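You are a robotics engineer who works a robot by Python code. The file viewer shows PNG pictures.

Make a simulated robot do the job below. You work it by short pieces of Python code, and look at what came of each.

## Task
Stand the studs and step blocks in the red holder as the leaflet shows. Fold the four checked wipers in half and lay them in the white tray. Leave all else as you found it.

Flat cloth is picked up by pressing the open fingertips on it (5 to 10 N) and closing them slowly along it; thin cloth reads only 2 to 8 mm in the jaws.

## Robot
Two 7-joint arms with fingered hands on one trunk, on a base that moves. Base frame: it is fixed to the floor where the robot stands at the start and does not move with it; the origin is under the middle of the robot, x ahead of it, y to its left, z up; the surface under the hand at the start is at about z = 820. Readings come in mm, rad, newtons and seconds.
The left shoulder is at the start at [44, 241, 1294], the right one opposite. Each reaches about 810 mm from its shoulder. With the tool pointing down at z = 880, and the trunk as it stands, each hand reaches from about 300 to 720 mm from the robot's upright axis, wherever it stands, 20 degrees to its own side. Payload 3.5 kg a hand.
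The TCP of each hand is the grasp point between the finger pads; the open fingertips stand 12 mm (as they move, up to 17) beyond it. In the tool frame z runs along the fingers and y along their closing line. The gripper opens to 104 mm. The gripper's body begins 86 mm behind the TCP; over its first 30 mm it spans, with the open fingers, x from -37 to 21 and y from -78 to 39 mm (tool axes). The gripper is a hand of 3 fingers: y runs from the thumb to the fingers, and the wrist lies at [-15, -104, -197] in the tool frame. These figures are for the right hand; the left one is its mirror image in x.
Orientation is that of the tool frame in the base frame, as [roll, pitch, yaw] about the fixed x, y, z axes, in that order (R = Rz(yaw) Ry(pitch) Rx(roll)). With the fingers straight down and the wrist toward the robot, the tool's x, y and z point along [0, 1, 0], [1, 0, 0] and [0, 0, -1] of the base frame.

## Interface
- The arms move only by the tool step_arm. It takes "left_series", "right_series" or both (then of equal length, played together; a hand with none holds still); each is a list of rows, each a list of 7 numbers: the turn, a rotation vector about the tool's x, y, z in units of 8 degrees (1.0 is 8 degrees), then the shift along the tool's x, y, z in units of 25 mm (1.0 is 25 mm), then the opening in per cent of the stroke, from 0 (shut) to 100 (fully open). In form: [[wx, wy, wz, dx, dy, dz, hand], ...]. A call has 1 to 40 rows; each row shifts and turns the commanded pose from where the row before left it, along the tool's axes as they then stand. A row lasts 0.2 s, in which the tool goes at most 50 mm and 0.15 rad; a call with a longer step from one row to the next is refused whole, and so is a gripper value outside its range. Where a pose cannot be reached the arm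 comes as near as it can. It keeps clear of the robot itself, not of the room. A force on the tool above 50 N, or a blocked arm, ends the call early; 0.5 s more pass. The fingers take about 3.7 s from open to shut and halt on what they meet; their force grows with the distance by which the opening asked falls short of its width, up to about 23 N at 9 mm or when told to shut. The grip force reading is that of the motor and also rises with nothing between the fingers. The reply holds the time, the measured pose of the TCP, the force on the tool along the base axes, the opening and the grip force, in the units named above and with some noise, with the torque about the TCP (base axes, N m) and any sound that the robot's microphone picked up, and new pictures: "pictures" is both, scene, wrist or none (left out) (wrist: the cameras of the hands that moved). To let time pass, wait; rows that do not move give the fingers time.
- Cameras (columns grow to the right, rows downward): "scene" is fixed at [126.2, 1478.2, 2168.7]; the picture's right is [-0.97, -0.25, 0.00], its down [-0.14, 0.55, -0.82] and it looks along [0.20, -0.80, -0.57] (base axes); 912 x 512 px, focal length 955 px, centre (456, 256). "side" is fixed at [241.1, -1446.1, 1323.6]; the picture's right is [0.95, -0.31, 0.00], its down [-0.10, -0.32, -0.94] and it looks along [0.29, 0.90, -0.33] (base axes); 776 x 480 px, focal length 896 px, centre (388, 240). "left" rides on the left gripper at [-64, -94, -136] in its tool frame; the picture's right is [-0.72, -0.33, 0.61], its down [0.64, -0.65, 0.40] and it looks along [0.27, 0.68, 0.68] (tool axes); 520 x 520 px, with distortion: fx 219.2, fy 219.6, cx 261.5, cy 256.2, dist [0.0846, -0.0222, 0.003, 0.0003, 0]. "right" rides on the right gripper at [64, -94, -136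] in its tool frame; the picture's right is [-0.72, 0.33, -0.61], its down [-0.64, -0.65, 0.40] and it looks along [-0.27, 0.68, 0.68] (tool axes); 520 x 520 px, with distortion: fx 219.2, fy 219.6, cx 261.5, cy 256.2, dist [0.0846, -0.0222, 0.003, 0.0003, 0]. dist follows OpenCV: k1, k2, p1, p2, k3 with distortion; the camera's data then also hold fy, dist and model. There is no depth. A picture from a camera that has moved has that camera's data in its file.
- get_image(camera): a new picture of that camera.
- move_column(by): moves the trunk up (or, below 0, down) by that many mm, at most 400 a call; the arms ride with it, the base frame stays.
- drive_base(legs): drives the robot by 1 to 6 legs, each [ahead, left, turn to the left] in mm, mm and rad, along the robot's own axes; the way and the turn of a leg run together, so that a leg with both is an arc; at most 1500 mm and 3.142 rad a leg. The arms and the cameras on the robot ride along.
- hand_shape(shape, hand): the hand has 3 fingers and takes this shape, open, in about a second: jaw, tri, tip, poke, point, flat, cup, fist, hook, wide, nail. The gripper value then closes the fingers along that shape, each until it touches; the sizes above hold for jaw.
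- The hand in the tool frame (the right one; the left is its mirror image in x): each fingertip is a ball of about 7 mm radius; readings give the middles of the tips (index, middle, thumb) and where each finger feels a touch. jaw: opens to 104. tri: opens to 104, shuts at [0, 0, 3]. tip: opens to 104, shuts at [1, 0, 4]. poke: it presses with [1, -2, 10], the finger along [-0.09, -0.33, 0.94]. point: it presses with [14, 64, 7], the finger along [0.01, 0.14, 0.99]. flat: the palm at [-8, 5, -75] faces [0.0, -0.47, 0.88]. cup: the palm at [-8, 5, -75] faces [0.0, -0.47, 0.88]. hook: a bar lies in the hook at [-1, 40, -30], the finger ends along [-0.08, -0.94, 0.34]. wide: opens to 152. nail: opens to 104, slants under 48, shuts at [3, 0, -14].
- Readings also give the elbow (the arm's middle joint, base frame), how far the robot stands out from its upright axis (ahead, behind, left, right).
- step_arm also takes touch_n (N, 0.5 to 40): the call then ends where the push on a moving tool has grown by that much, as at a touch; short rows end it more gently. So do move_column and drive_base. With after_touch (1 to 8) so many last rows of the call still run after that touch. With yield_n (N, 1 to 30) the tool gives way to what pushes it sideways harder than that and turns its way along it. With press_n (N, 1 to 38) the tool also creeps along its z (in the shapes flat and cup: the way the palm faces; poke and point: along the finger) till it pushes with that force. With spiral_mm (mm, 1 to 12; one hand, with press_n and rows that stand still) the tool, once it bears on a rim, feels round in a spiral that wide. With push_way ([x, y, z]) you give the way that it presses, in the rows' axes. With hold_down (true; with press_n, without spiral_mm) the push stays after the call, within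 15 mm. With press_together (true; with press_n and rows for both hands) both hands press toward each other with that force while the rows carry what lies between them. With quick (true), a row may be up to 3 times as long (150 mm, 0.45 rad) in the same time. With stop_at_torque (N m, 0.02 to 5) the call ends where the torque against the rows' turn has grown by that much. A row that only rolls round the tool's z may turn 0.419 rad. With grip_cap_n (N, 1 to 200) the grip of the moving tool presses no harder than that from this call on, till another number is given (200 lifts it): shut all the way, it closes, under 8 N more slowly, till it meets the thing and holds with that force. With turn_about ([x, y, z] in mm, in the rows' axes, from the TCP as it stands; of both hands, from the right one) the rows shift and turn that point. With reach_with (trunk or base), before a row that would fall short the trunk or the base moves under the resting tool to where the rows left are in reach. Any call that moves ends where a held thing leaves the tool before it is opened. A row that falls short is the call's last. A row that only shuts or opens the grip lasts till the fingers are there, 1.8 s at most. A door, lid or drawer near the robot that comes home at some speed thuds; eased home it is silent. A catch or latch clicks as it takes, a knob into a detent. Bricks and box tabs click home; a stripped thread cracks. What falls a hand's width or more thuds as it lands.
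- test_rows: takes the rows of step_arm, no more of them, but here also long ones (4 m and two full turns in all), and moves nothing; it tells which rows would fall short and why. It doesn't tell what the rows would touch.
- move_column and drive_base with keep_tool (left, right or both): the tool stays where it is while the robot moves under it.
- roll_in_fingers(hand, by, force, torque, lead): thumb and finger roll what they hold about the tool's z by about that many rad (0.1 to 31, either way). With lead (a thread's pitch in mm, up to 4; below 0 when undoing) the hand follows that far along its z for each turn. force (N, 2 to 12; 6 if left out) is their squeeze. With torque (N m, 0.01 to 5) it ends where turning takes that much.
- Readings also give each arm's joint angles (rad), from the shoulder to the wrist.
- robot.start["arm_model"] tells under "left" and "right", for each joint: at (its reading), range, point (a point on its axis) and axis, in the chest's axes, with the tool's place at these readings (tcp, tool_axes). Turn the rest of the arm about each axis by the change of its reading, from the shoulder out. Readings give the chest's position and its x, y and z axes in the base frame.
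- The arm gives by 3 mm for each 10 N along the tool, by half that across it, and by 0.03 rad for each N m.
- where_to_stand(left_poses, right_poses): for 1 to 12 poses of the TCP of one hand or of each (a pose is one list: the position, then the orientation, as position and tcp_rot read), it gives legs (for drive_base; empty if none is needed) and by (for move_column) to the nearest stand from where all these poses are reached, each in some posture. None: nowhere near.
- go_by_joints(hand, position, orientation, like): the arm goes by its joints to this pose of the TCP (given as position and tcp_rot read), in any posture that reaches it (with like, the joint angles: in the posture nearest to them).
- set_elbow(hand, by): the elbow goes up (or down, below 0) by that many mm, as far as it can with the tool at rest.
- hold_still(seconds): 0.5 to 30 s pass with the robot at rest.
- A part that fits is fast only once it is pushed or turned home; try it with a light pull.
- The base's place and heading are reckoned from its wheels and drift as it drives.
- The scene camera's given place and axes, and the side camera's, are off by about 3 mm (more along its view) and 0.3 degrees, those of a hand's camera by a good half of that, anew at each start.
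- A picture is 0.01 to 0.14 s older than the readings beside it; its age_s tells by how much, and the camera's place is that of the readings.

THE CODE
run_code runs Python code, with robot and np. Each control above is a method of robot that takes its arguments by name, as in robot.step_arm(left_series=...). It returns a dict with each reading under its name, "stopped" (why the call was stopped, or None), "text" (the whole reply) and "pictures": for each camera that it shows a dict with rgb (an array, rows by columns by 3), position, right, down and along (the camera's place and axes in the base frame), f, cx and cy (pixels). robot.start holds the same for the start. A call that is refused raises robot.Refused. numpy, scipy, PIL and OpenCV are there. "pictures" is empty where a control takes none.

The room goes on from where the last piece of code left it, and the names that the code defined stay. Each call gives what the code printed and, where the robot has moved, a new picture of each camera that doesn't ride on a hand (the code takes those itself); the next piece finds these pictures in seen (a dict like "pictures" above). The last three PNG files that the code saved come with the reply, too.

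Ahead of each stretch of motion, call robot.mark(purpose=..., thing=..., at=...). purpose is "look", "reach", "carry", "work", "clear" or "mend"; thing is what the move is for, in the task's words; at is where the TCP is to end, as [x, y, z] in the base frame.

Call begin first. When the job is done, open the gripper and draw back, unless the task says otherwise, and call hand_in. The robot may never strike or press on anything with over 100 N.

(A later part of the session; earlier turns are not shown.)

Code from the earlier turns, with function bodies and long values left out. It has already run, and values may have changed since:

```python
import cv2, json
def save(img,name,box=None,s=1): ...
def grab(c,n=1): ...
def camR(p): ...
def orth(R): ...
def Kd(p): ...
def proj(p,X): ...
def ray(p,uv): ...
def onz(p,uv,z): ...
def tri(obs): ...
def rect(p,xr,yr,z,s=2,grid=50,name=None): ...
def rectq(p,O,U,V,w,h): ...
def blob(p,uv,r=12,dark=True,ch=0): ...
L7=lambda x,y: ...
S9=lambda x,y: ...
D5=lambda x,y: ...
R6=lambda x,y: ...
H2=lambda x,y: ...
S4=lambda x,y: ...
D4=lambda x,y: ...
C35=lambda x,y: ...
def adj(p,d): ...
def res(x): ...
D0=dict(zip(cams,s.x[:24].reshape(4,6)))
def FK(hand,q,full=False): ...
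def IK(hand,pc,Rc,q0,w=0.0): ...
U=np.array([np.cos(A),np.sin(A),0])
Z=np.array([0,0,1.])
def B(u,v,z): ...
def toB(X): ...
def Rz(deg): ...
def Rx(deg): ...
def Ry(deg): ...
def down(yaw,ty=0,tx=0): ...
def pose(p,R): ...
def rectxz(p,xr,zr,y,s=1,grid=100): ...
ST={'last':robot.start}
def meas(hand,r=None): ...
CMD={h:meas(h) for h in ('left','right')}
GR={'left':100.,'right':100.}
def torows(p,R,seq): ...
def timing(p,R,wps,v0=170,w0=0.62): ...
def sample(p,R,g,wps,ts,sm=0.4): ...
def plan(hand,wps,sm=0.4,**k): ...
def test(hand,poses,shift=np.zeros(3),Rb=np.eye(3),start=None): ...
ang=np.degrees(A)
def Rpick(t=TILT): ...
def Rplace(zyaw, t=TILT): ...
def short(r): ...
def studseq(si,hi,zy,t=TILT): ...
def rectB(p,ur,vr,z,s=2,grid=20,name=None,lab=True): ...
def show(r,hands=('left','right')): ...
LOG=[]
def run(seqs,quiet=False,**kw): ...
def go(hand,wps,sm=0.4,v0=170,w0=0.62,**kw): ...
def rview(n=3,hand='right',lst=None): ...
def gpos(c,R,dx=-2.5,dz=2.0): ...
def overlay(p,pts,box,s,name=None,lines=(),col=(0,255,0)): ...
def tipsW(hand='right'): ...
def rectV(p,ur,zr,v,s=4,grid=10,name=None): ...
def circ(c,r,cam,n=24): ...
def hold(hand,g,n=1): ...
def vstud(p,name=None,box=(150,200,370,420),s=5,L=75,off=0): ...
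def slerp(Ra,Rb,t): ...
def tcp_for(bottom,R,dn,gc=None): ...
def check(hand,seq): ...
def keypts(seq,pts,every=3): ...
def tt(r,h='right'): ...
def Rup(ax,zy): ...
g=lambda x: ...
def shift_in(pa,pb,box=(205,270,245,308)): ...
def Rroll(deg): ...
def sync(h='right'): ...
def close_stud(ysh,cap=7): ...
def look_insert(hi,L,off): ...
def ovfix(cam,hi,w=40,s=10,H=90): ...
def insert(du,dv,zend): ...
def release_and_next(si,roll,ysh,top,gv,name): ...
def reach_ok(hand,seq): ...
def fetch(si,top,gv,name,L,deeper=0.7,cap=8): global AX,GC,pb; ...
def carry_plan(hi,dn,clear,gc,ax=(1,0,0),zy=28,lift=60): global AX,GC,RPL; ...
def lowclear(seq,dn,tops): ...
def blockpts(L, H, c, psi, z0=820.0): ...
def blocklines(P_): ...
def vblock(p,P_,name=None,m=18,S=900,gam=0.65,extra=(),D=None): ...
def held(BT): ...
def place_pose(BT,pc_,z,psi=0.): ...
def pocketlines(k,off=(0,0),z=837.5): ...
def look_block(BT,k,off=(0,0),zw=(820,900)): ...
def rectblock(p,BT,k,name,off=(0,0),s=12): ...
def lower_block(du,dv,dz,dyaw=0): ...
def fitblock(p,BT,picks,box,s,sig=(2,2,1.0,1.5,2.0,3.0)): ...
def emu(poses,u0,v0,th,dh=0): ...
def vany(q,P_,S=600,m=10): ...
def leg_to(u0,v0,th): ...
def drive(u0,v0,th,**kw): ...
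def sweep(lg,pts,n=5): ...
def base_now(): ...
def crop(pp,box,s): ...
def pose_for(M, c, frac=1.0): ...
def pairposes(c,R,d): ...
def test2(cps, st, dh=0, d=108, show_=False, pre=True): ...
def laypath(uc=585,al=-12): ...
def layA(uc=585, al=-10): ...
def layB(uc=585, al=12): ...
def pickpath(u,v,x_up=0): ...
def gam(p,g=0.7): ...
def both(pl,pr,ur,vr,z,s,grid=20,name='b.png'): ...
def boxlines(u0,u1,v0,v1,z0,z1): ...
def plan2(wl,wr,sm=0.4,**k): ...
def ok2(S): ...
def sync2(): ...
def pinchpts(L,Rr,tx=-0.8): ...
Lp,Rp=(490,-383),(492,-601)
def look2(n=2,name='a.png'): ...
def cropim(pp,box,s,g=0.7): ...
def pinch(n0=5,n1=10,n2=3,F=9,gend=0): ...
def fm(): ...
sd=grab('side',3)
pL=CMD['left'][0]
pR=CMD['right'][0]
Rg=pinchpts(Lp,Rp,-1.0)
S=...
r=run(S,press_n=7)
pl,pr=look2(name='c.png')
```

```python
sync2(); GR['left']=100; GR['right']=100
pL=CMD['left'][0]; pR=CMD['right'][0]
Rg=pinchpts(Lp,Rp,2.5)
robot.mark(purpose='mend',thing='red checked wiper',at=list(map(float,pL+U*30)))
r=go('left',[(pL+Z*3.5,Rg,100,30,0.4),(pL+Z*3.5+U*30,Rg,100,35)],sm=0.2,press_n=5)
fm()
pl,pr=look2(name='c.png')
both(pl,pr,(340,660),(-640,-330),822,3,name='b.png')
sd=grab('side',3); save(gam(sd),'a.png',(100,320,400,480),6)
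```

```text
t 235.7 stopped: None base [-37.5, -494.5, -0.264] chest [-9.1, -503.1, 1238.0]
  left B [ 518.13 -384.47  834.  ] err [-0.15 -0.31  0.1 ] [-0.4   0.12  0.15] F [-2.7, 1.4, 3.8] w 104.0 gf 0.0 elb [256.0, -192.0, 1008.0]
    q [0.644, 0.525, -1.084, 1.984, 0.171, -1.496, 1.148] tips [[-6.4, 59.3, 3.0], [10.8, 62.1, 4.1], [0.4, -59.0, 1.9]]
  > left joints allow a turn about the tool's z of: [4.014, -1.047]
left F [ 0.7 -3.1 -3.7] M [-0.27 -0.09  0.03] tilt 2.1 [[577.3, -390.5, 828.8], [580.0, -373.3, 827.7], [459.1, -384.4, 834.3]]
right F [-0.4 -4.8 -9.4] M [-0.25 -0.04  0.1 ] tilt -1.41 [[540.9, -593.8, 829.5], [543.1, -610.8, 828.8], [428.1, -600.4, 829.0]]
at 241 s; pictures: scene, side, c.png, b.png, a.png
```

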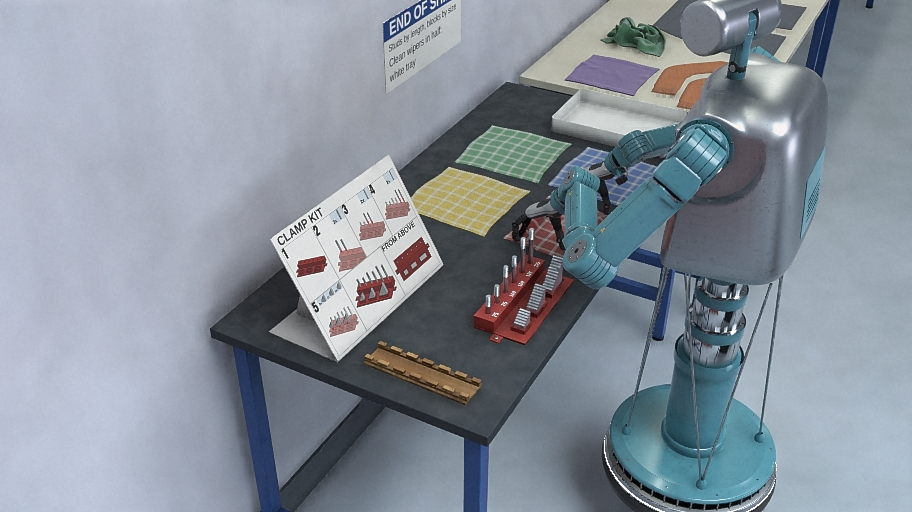

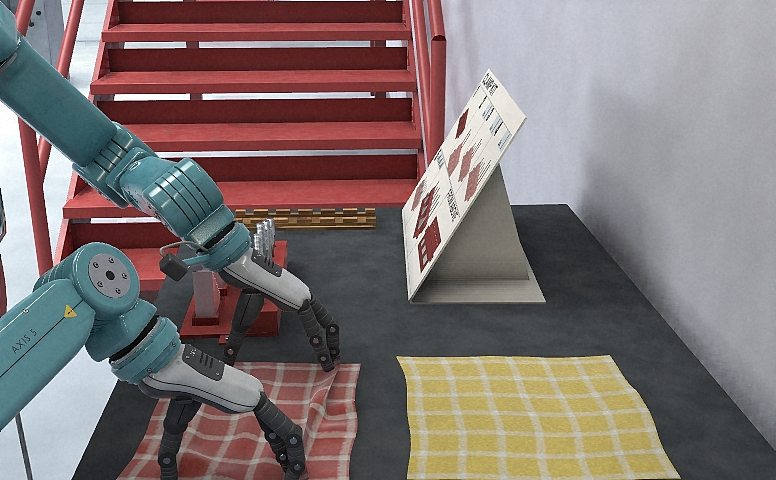

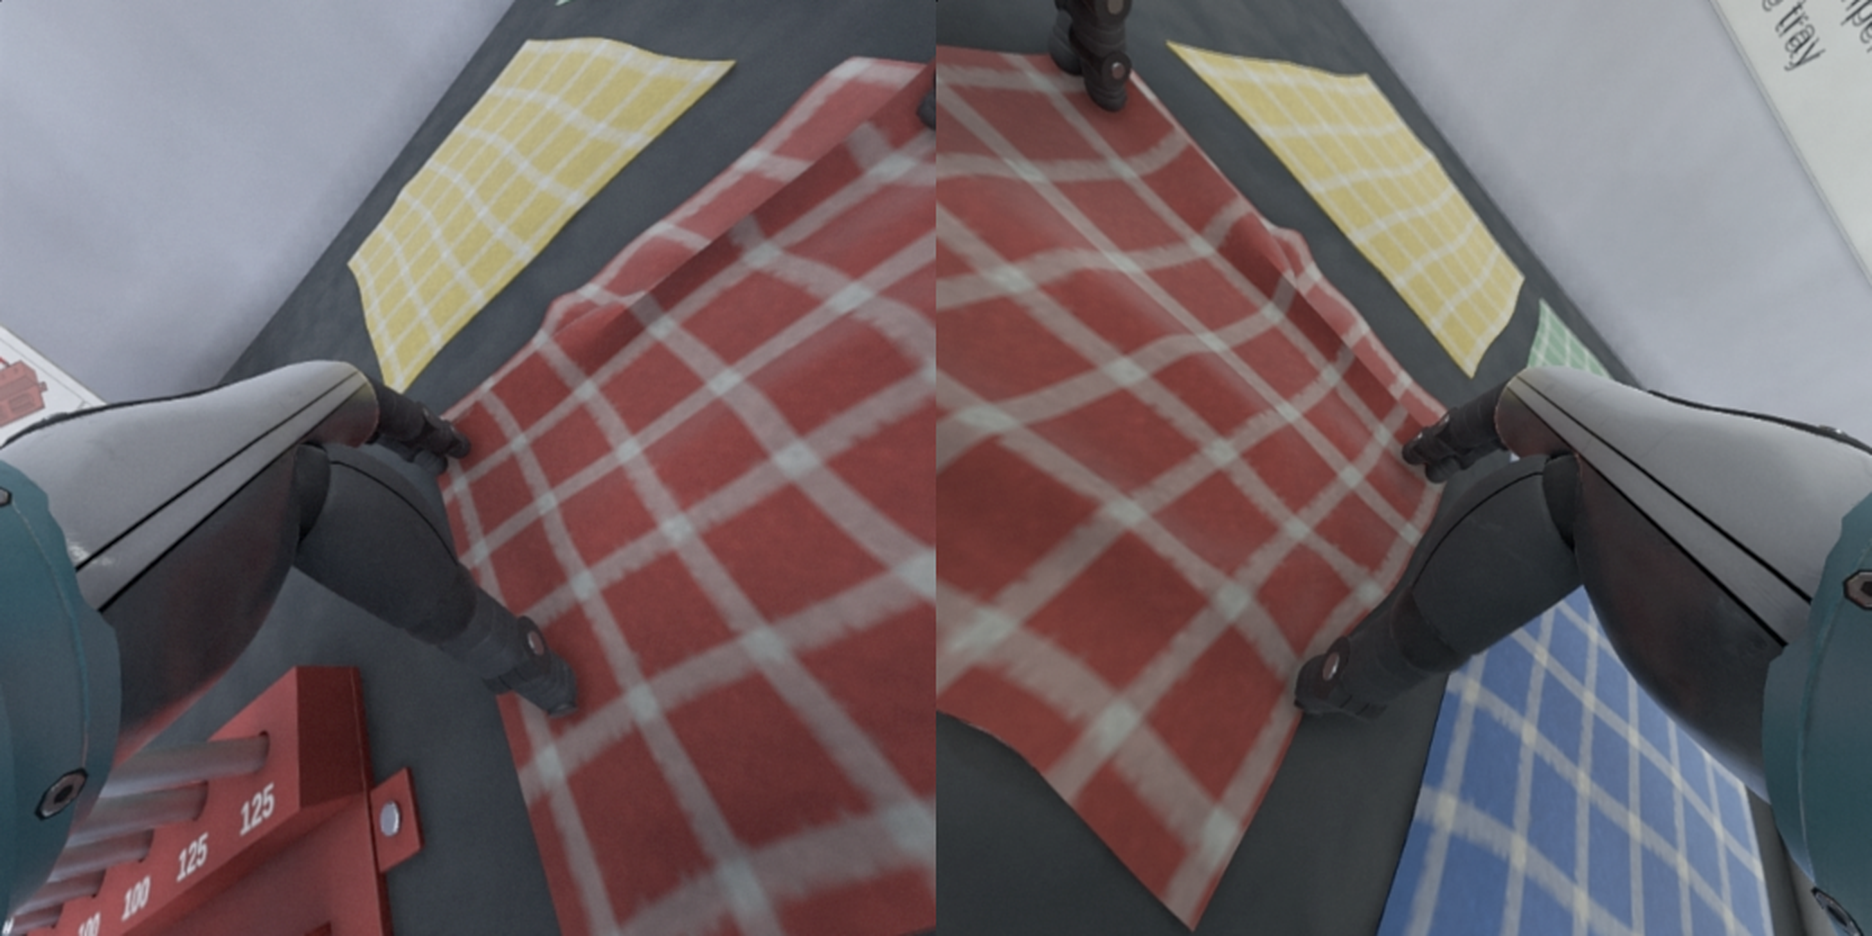

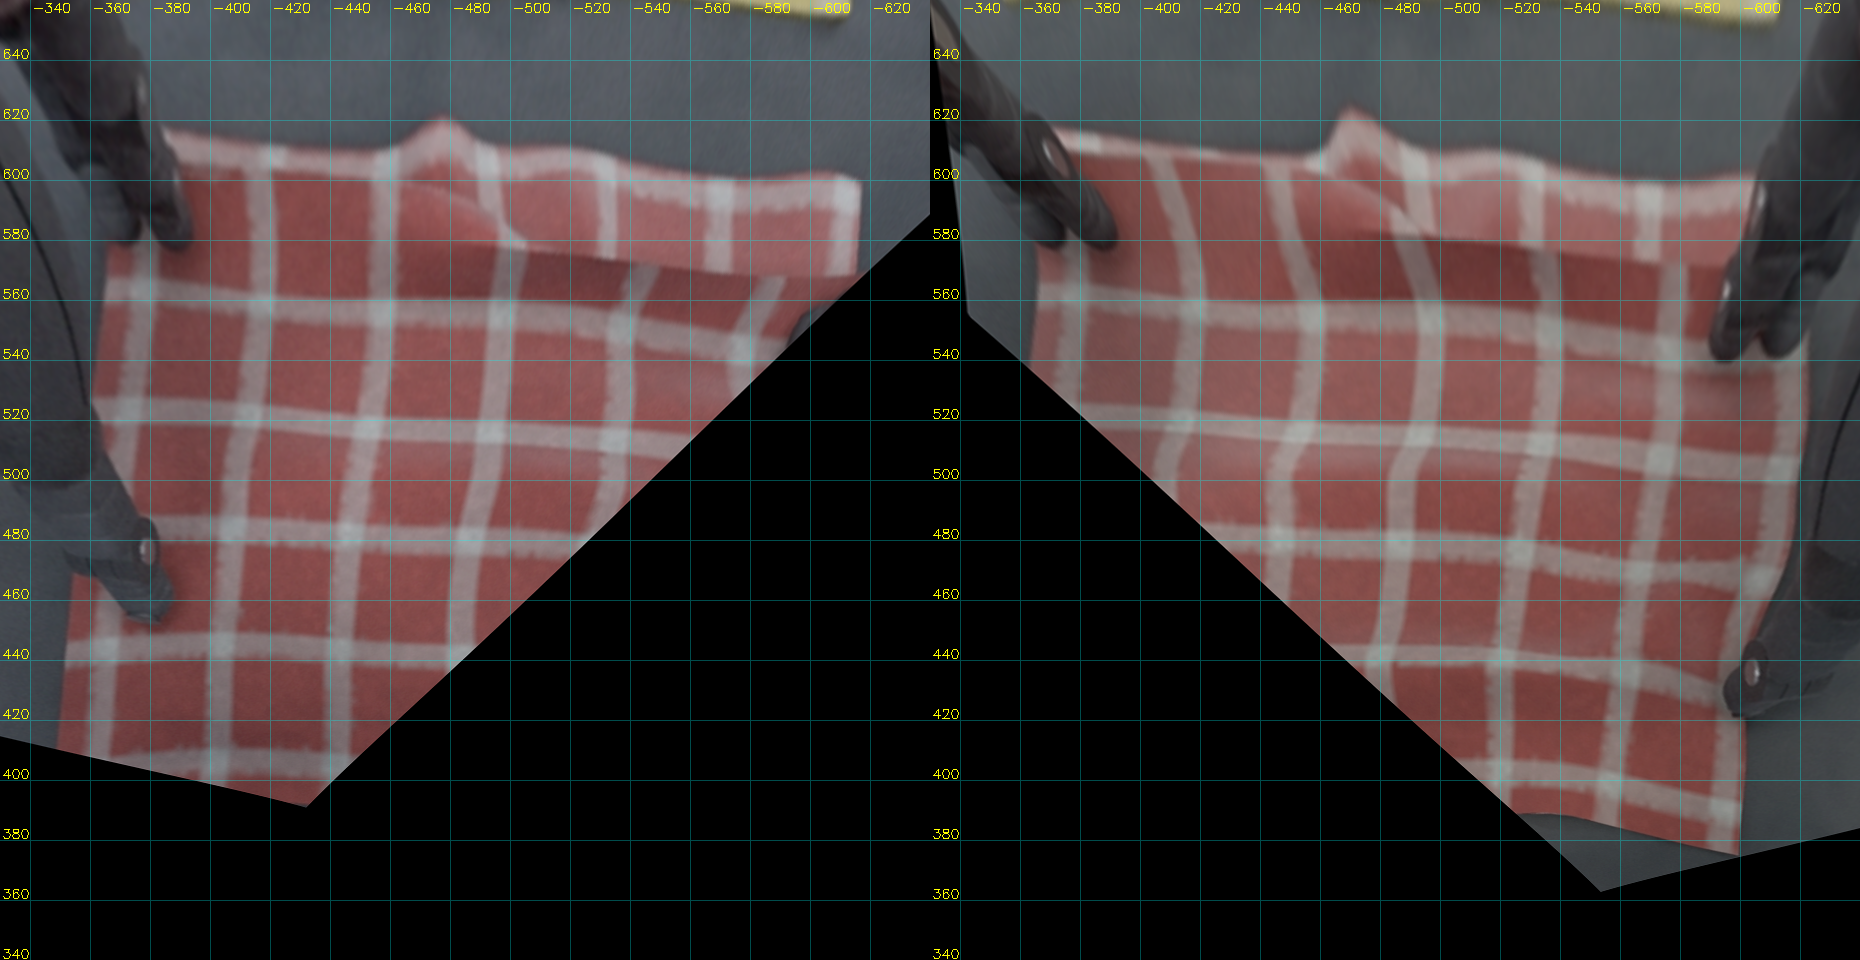

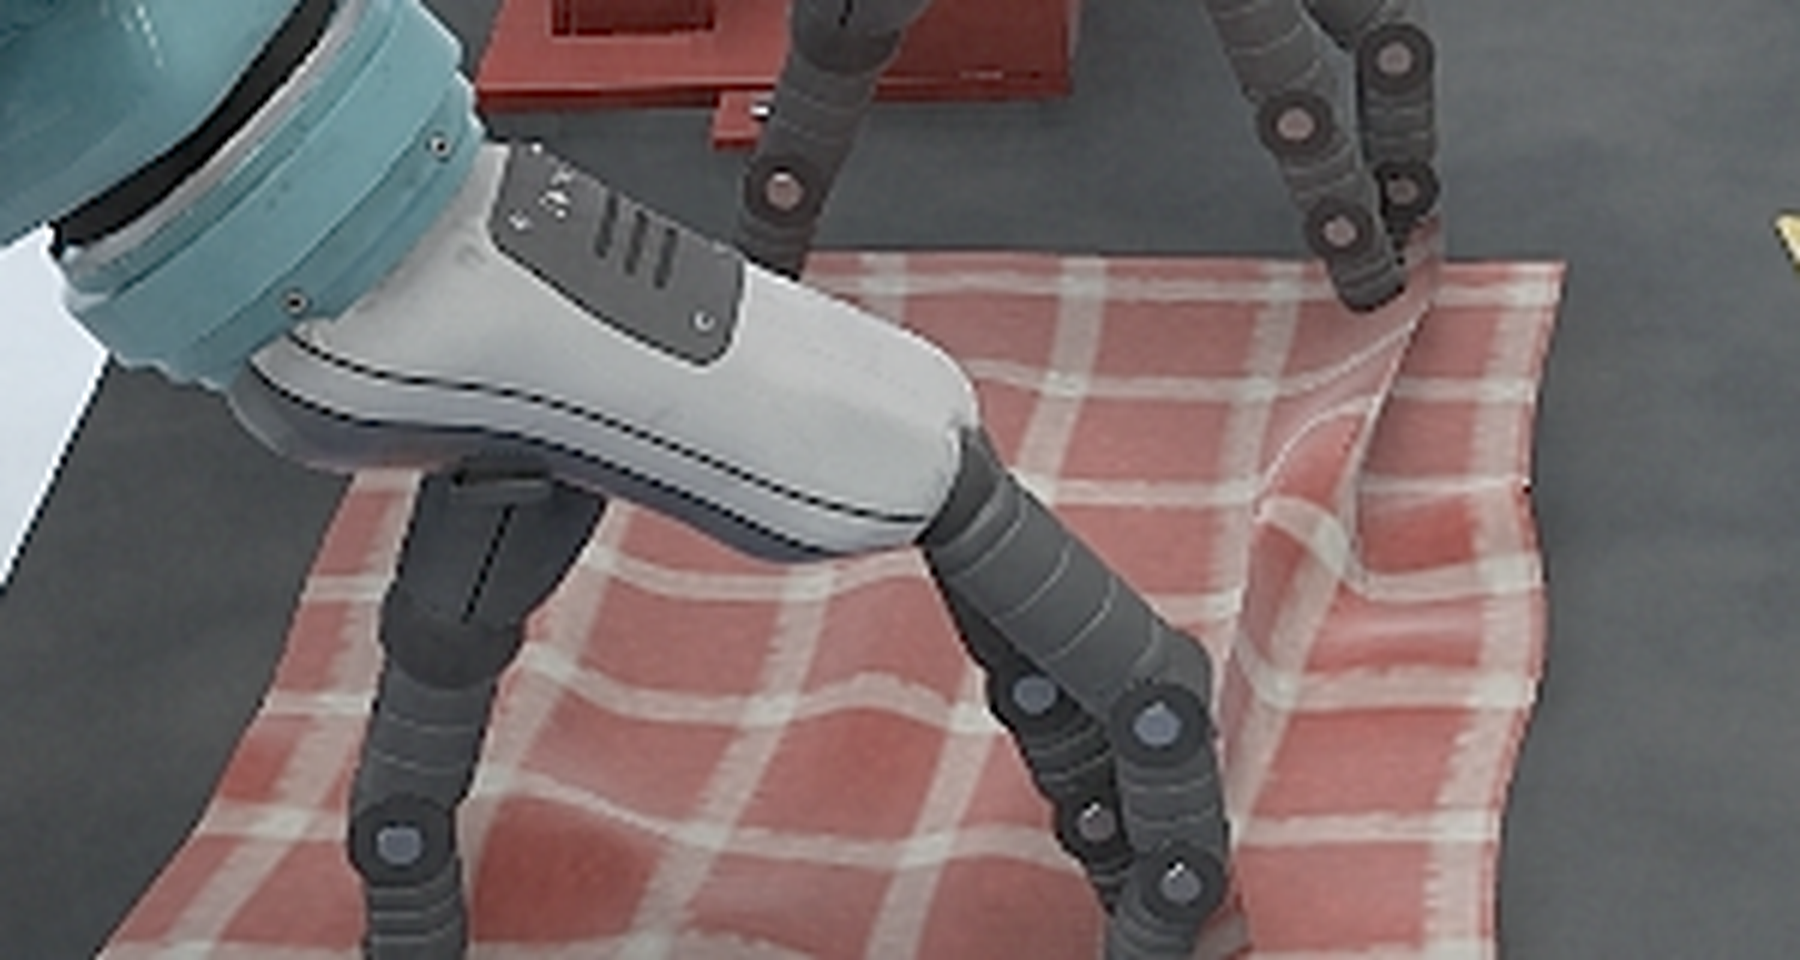

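```python
sync2()
pL=CMD['left'][0]; pR=CMD['right'][0]
Lp,Rp=(511,-384),(492.5,-597); Rg=down(ang-2,0,4.0)
robot.mark(purpose='reach',thing='red checked wiper',at=list(map(float,B(*Rp,838))))
S=plan2([(pL+Z*9,Rg,100,30,0.4),(B(*Lp,843),Rg,54,30,1.8),(B(*Lp,839),Rg,48,30,0.3)],[(pR+Z*11,Rg,100,30,0.4),(B(*Rp,843),Rg,54,30,1.8),(B(*Rp,839),Rg,48,30,0.3)],sm=0.2)
r=run(S); fm()
pl,pr=look2(name='c.png')
def bothm(pl,pr,ur,vr,z=822,s=3,name='b.png',grid=20):
    ims=[]
    for p_,h in ((pl,'left'),(pr,'right')):
        im=rectB(gam(adj(p_,D0[h])),ur,vr,z,s,grid)
        for hh in ('left','right'):
            for x in tipsW(hh):
                b=toB(x); cv2.circle(im,(int((vr[1]-b[1])*s),int((ur[1]-b[0])*s)),3,(0,255,0),-1)
        ims.append(im)
    save(np.hstack(ims),name)
bothm(pl,pr,(340,660),(-640,-330))
```

```text
t 245.3 stopped: None base [-37.5, -494.5, -0.264] chest [-7.5, -503.6, 1237.9]
  left B [ 512.28 -383.4   836.8 ] err [ 1.39  0.26 -2.2 ] [ 0.62 -0.02 -0.25] F [0.6, -0.6, -1.3] w 49.9 gf 0.0 elb [258.0, -189.0, 1011.0]
    q [0.653, 0.539, -1.07, 2.0, 0.239, -1.503, 1.105] tips [[-6.2, 32.7, 4.2], [11.4, 32.3, 2.4], [-1.0, -32.9, 2.4]]
  right B [ 494.32 -597.45  835.3 ] err [ 1.65 -0.89 -3.7 ] [ 0.62  0.11 -0.03] F [0.4, -0.6, 0.6] w 49.9 gf 0.1 elb [56.0, -898.0, 1000.0]
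    q [0.606, 0.503, -1.061, 2.032, 0.176, -1.564, 1.136] tips [[6.0, 30.6, 4.1], [-10.5, 32.4, 3.6], [-0.3, -32.9, 2.6]]
  > left joints allow a turn about the tool's z of: [3.84, -0.698]
  > right joints allow a turn about the tool's z of: [0.698, -4.014]
left F [-0.4  0.8  1.2] M [ 0.02  0.03 -0.01] tilt 4.62 [[544.3, -390.6, 830.0], [544.6, -373.0, 831.8], [479.3, -383.4, 837.1]]
right F [-0.5  0.5 -0.6] M [-0.03  0.05 -0.04] tilt 4.62 [[524.7, -592.5, 828.8], [525.9, -609.0, 829.1], [461.3, -596.6, 835.4]]
at 245 s; pictures: scene, side, c.png, b.png
```

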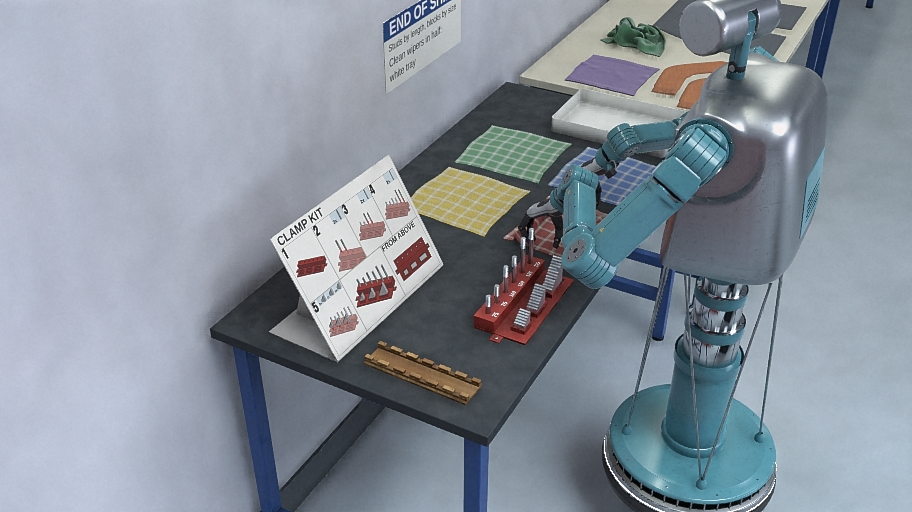

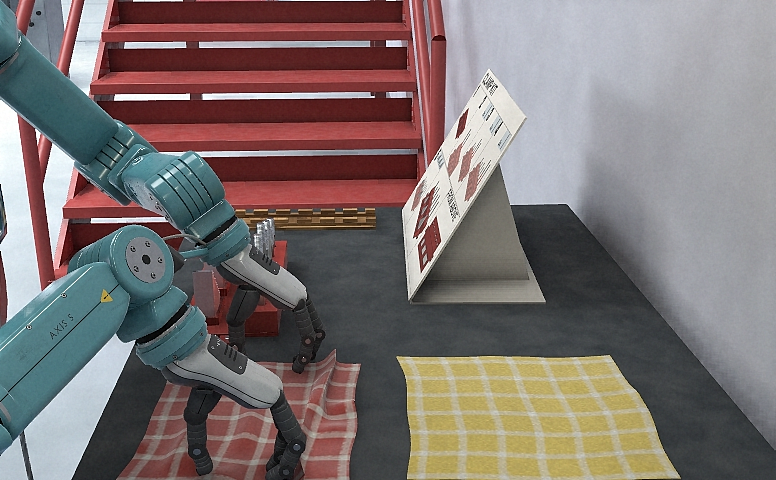

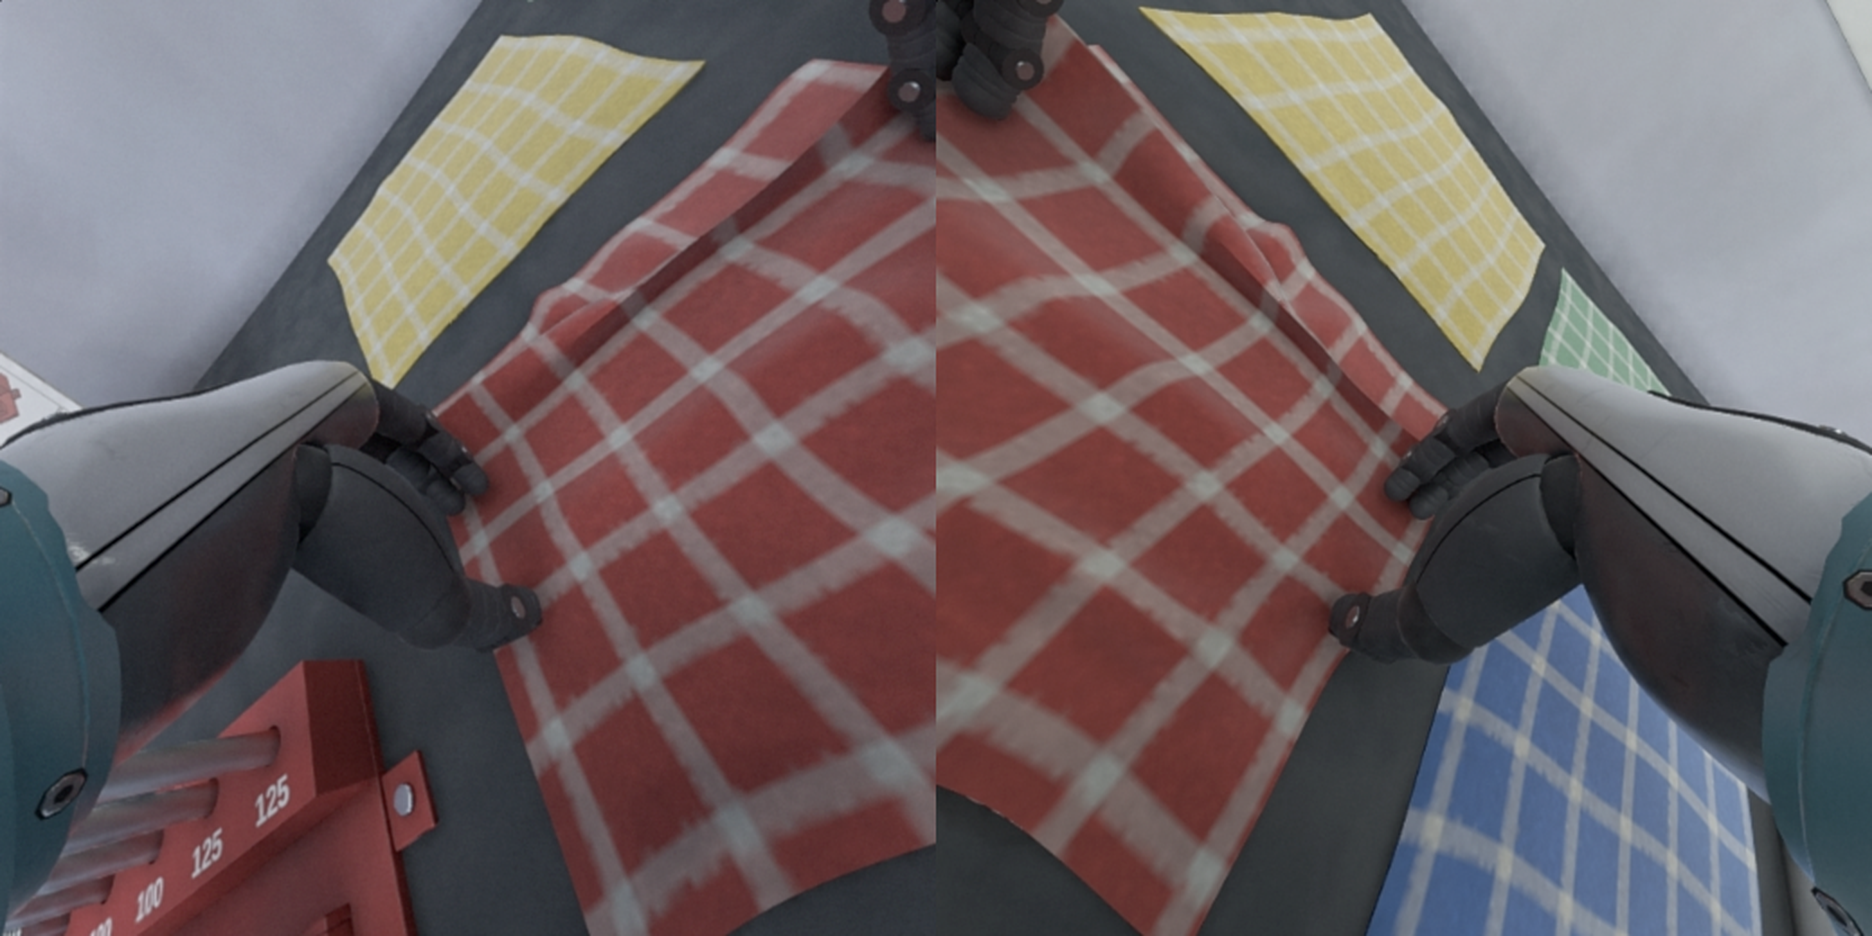

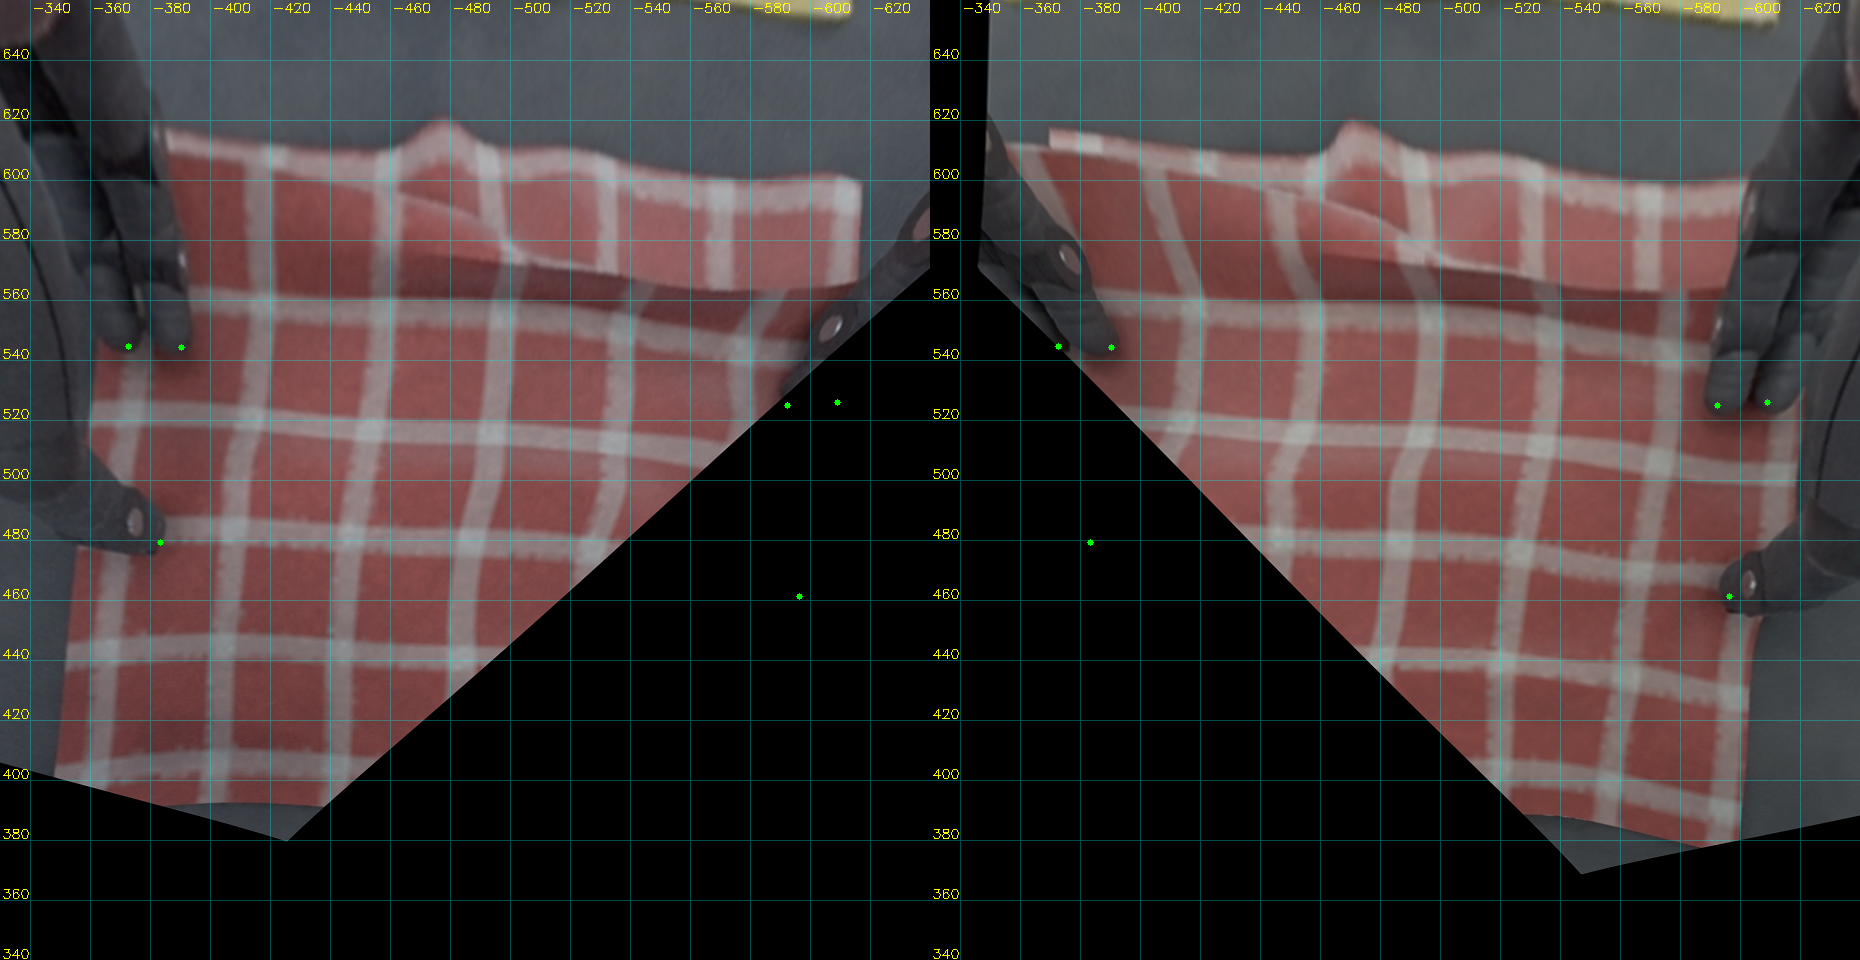

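```python
def push(dl=27,dr=27,F=5,t0=0.6,v=30):
    sync2(); W={}
    for h,d in (('left',dl),('right',dr)):
        p_,R_=CMD[h]; y=R_[:,1]*[1,1,0]; y/=np.linalg.norm(y)
        W[h]=[(p_,R_,None,v,t0),(p_-y*d,R_,None,v)]
    r=run(plan2(W['left'],W['right'],sm=0.2),press_n=F); fm(); return r
robot.mark(purpose='work',thing='red checked wiper',at=list(map(float,B(467,-597,834))))
r=push()
pl,pr=look2(name='c.png'); bothm(pl,pr,(340,660),(-640,-330))
sd=grab('side',3); save(gam(sd),'a.png',(100,320,400,480),6)
```

```text
t 247.8 stopped: None base [-37.5, -494.5, -0.264] chest [-7.5, -503.7, 1237.9]
  left B [ 486.9  -383.12  834.6 ] err [ 1.43 -0.93 -2.2 ] [-0.52  0.03  0.4 ] F [2.9, -0.8, 3.4] w 50.2 gf 0.1 elb [246.0, -178.0, 1006.0]
    q [0.6, 0.565, -1.089, 2.084, 0.185, -1.529, 1.136] tips [[-4.5, 31.8, 3.9], [10.6, 31.1, 4.0], [-1.0, -32.9, 2.4]]
  right B [ 469.02 -596.64  835.  ] err [ 1.6  -0.53 -0.3 ] [-0.4   0.    0.06] F [3.0, -0.6, 4.0] w 50.9 gf 0.1 elb [41.0, -899.0, 995.0]
    q [0.553, 0.522, -1.082, 2.114, 0.12, -1.6, 1.169] tips [[5.7, 34.4, 4.6], [-11.0, 30.3, 3.9], [-0.3, -32.9, 2.6]]
  > left joints allow a turn about the tool's z of: [4.189, -0.698]
  > right joints allow a turn about the tool's z of: [0.873, -4.189]
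left F [ 0.1  2.8 -3.6] M [-0.21 -0.03  0.06] tilt 4.1 [[518.2, -388.8, 828.4], [518.0, -373.7, 828.4], [453.9, -382.9, 834.6]]
right F [ 0.3  2.7 -4.2] M [-0.06  0.05 -0.02] tilt 4.22 [[503.2, -592.1, 827.9], [498.5, -608.7, 828.9], [436.0, -595.8, 834.8]]
at 248 s; pictures: scene, side, c.png, b.png, a.png
```

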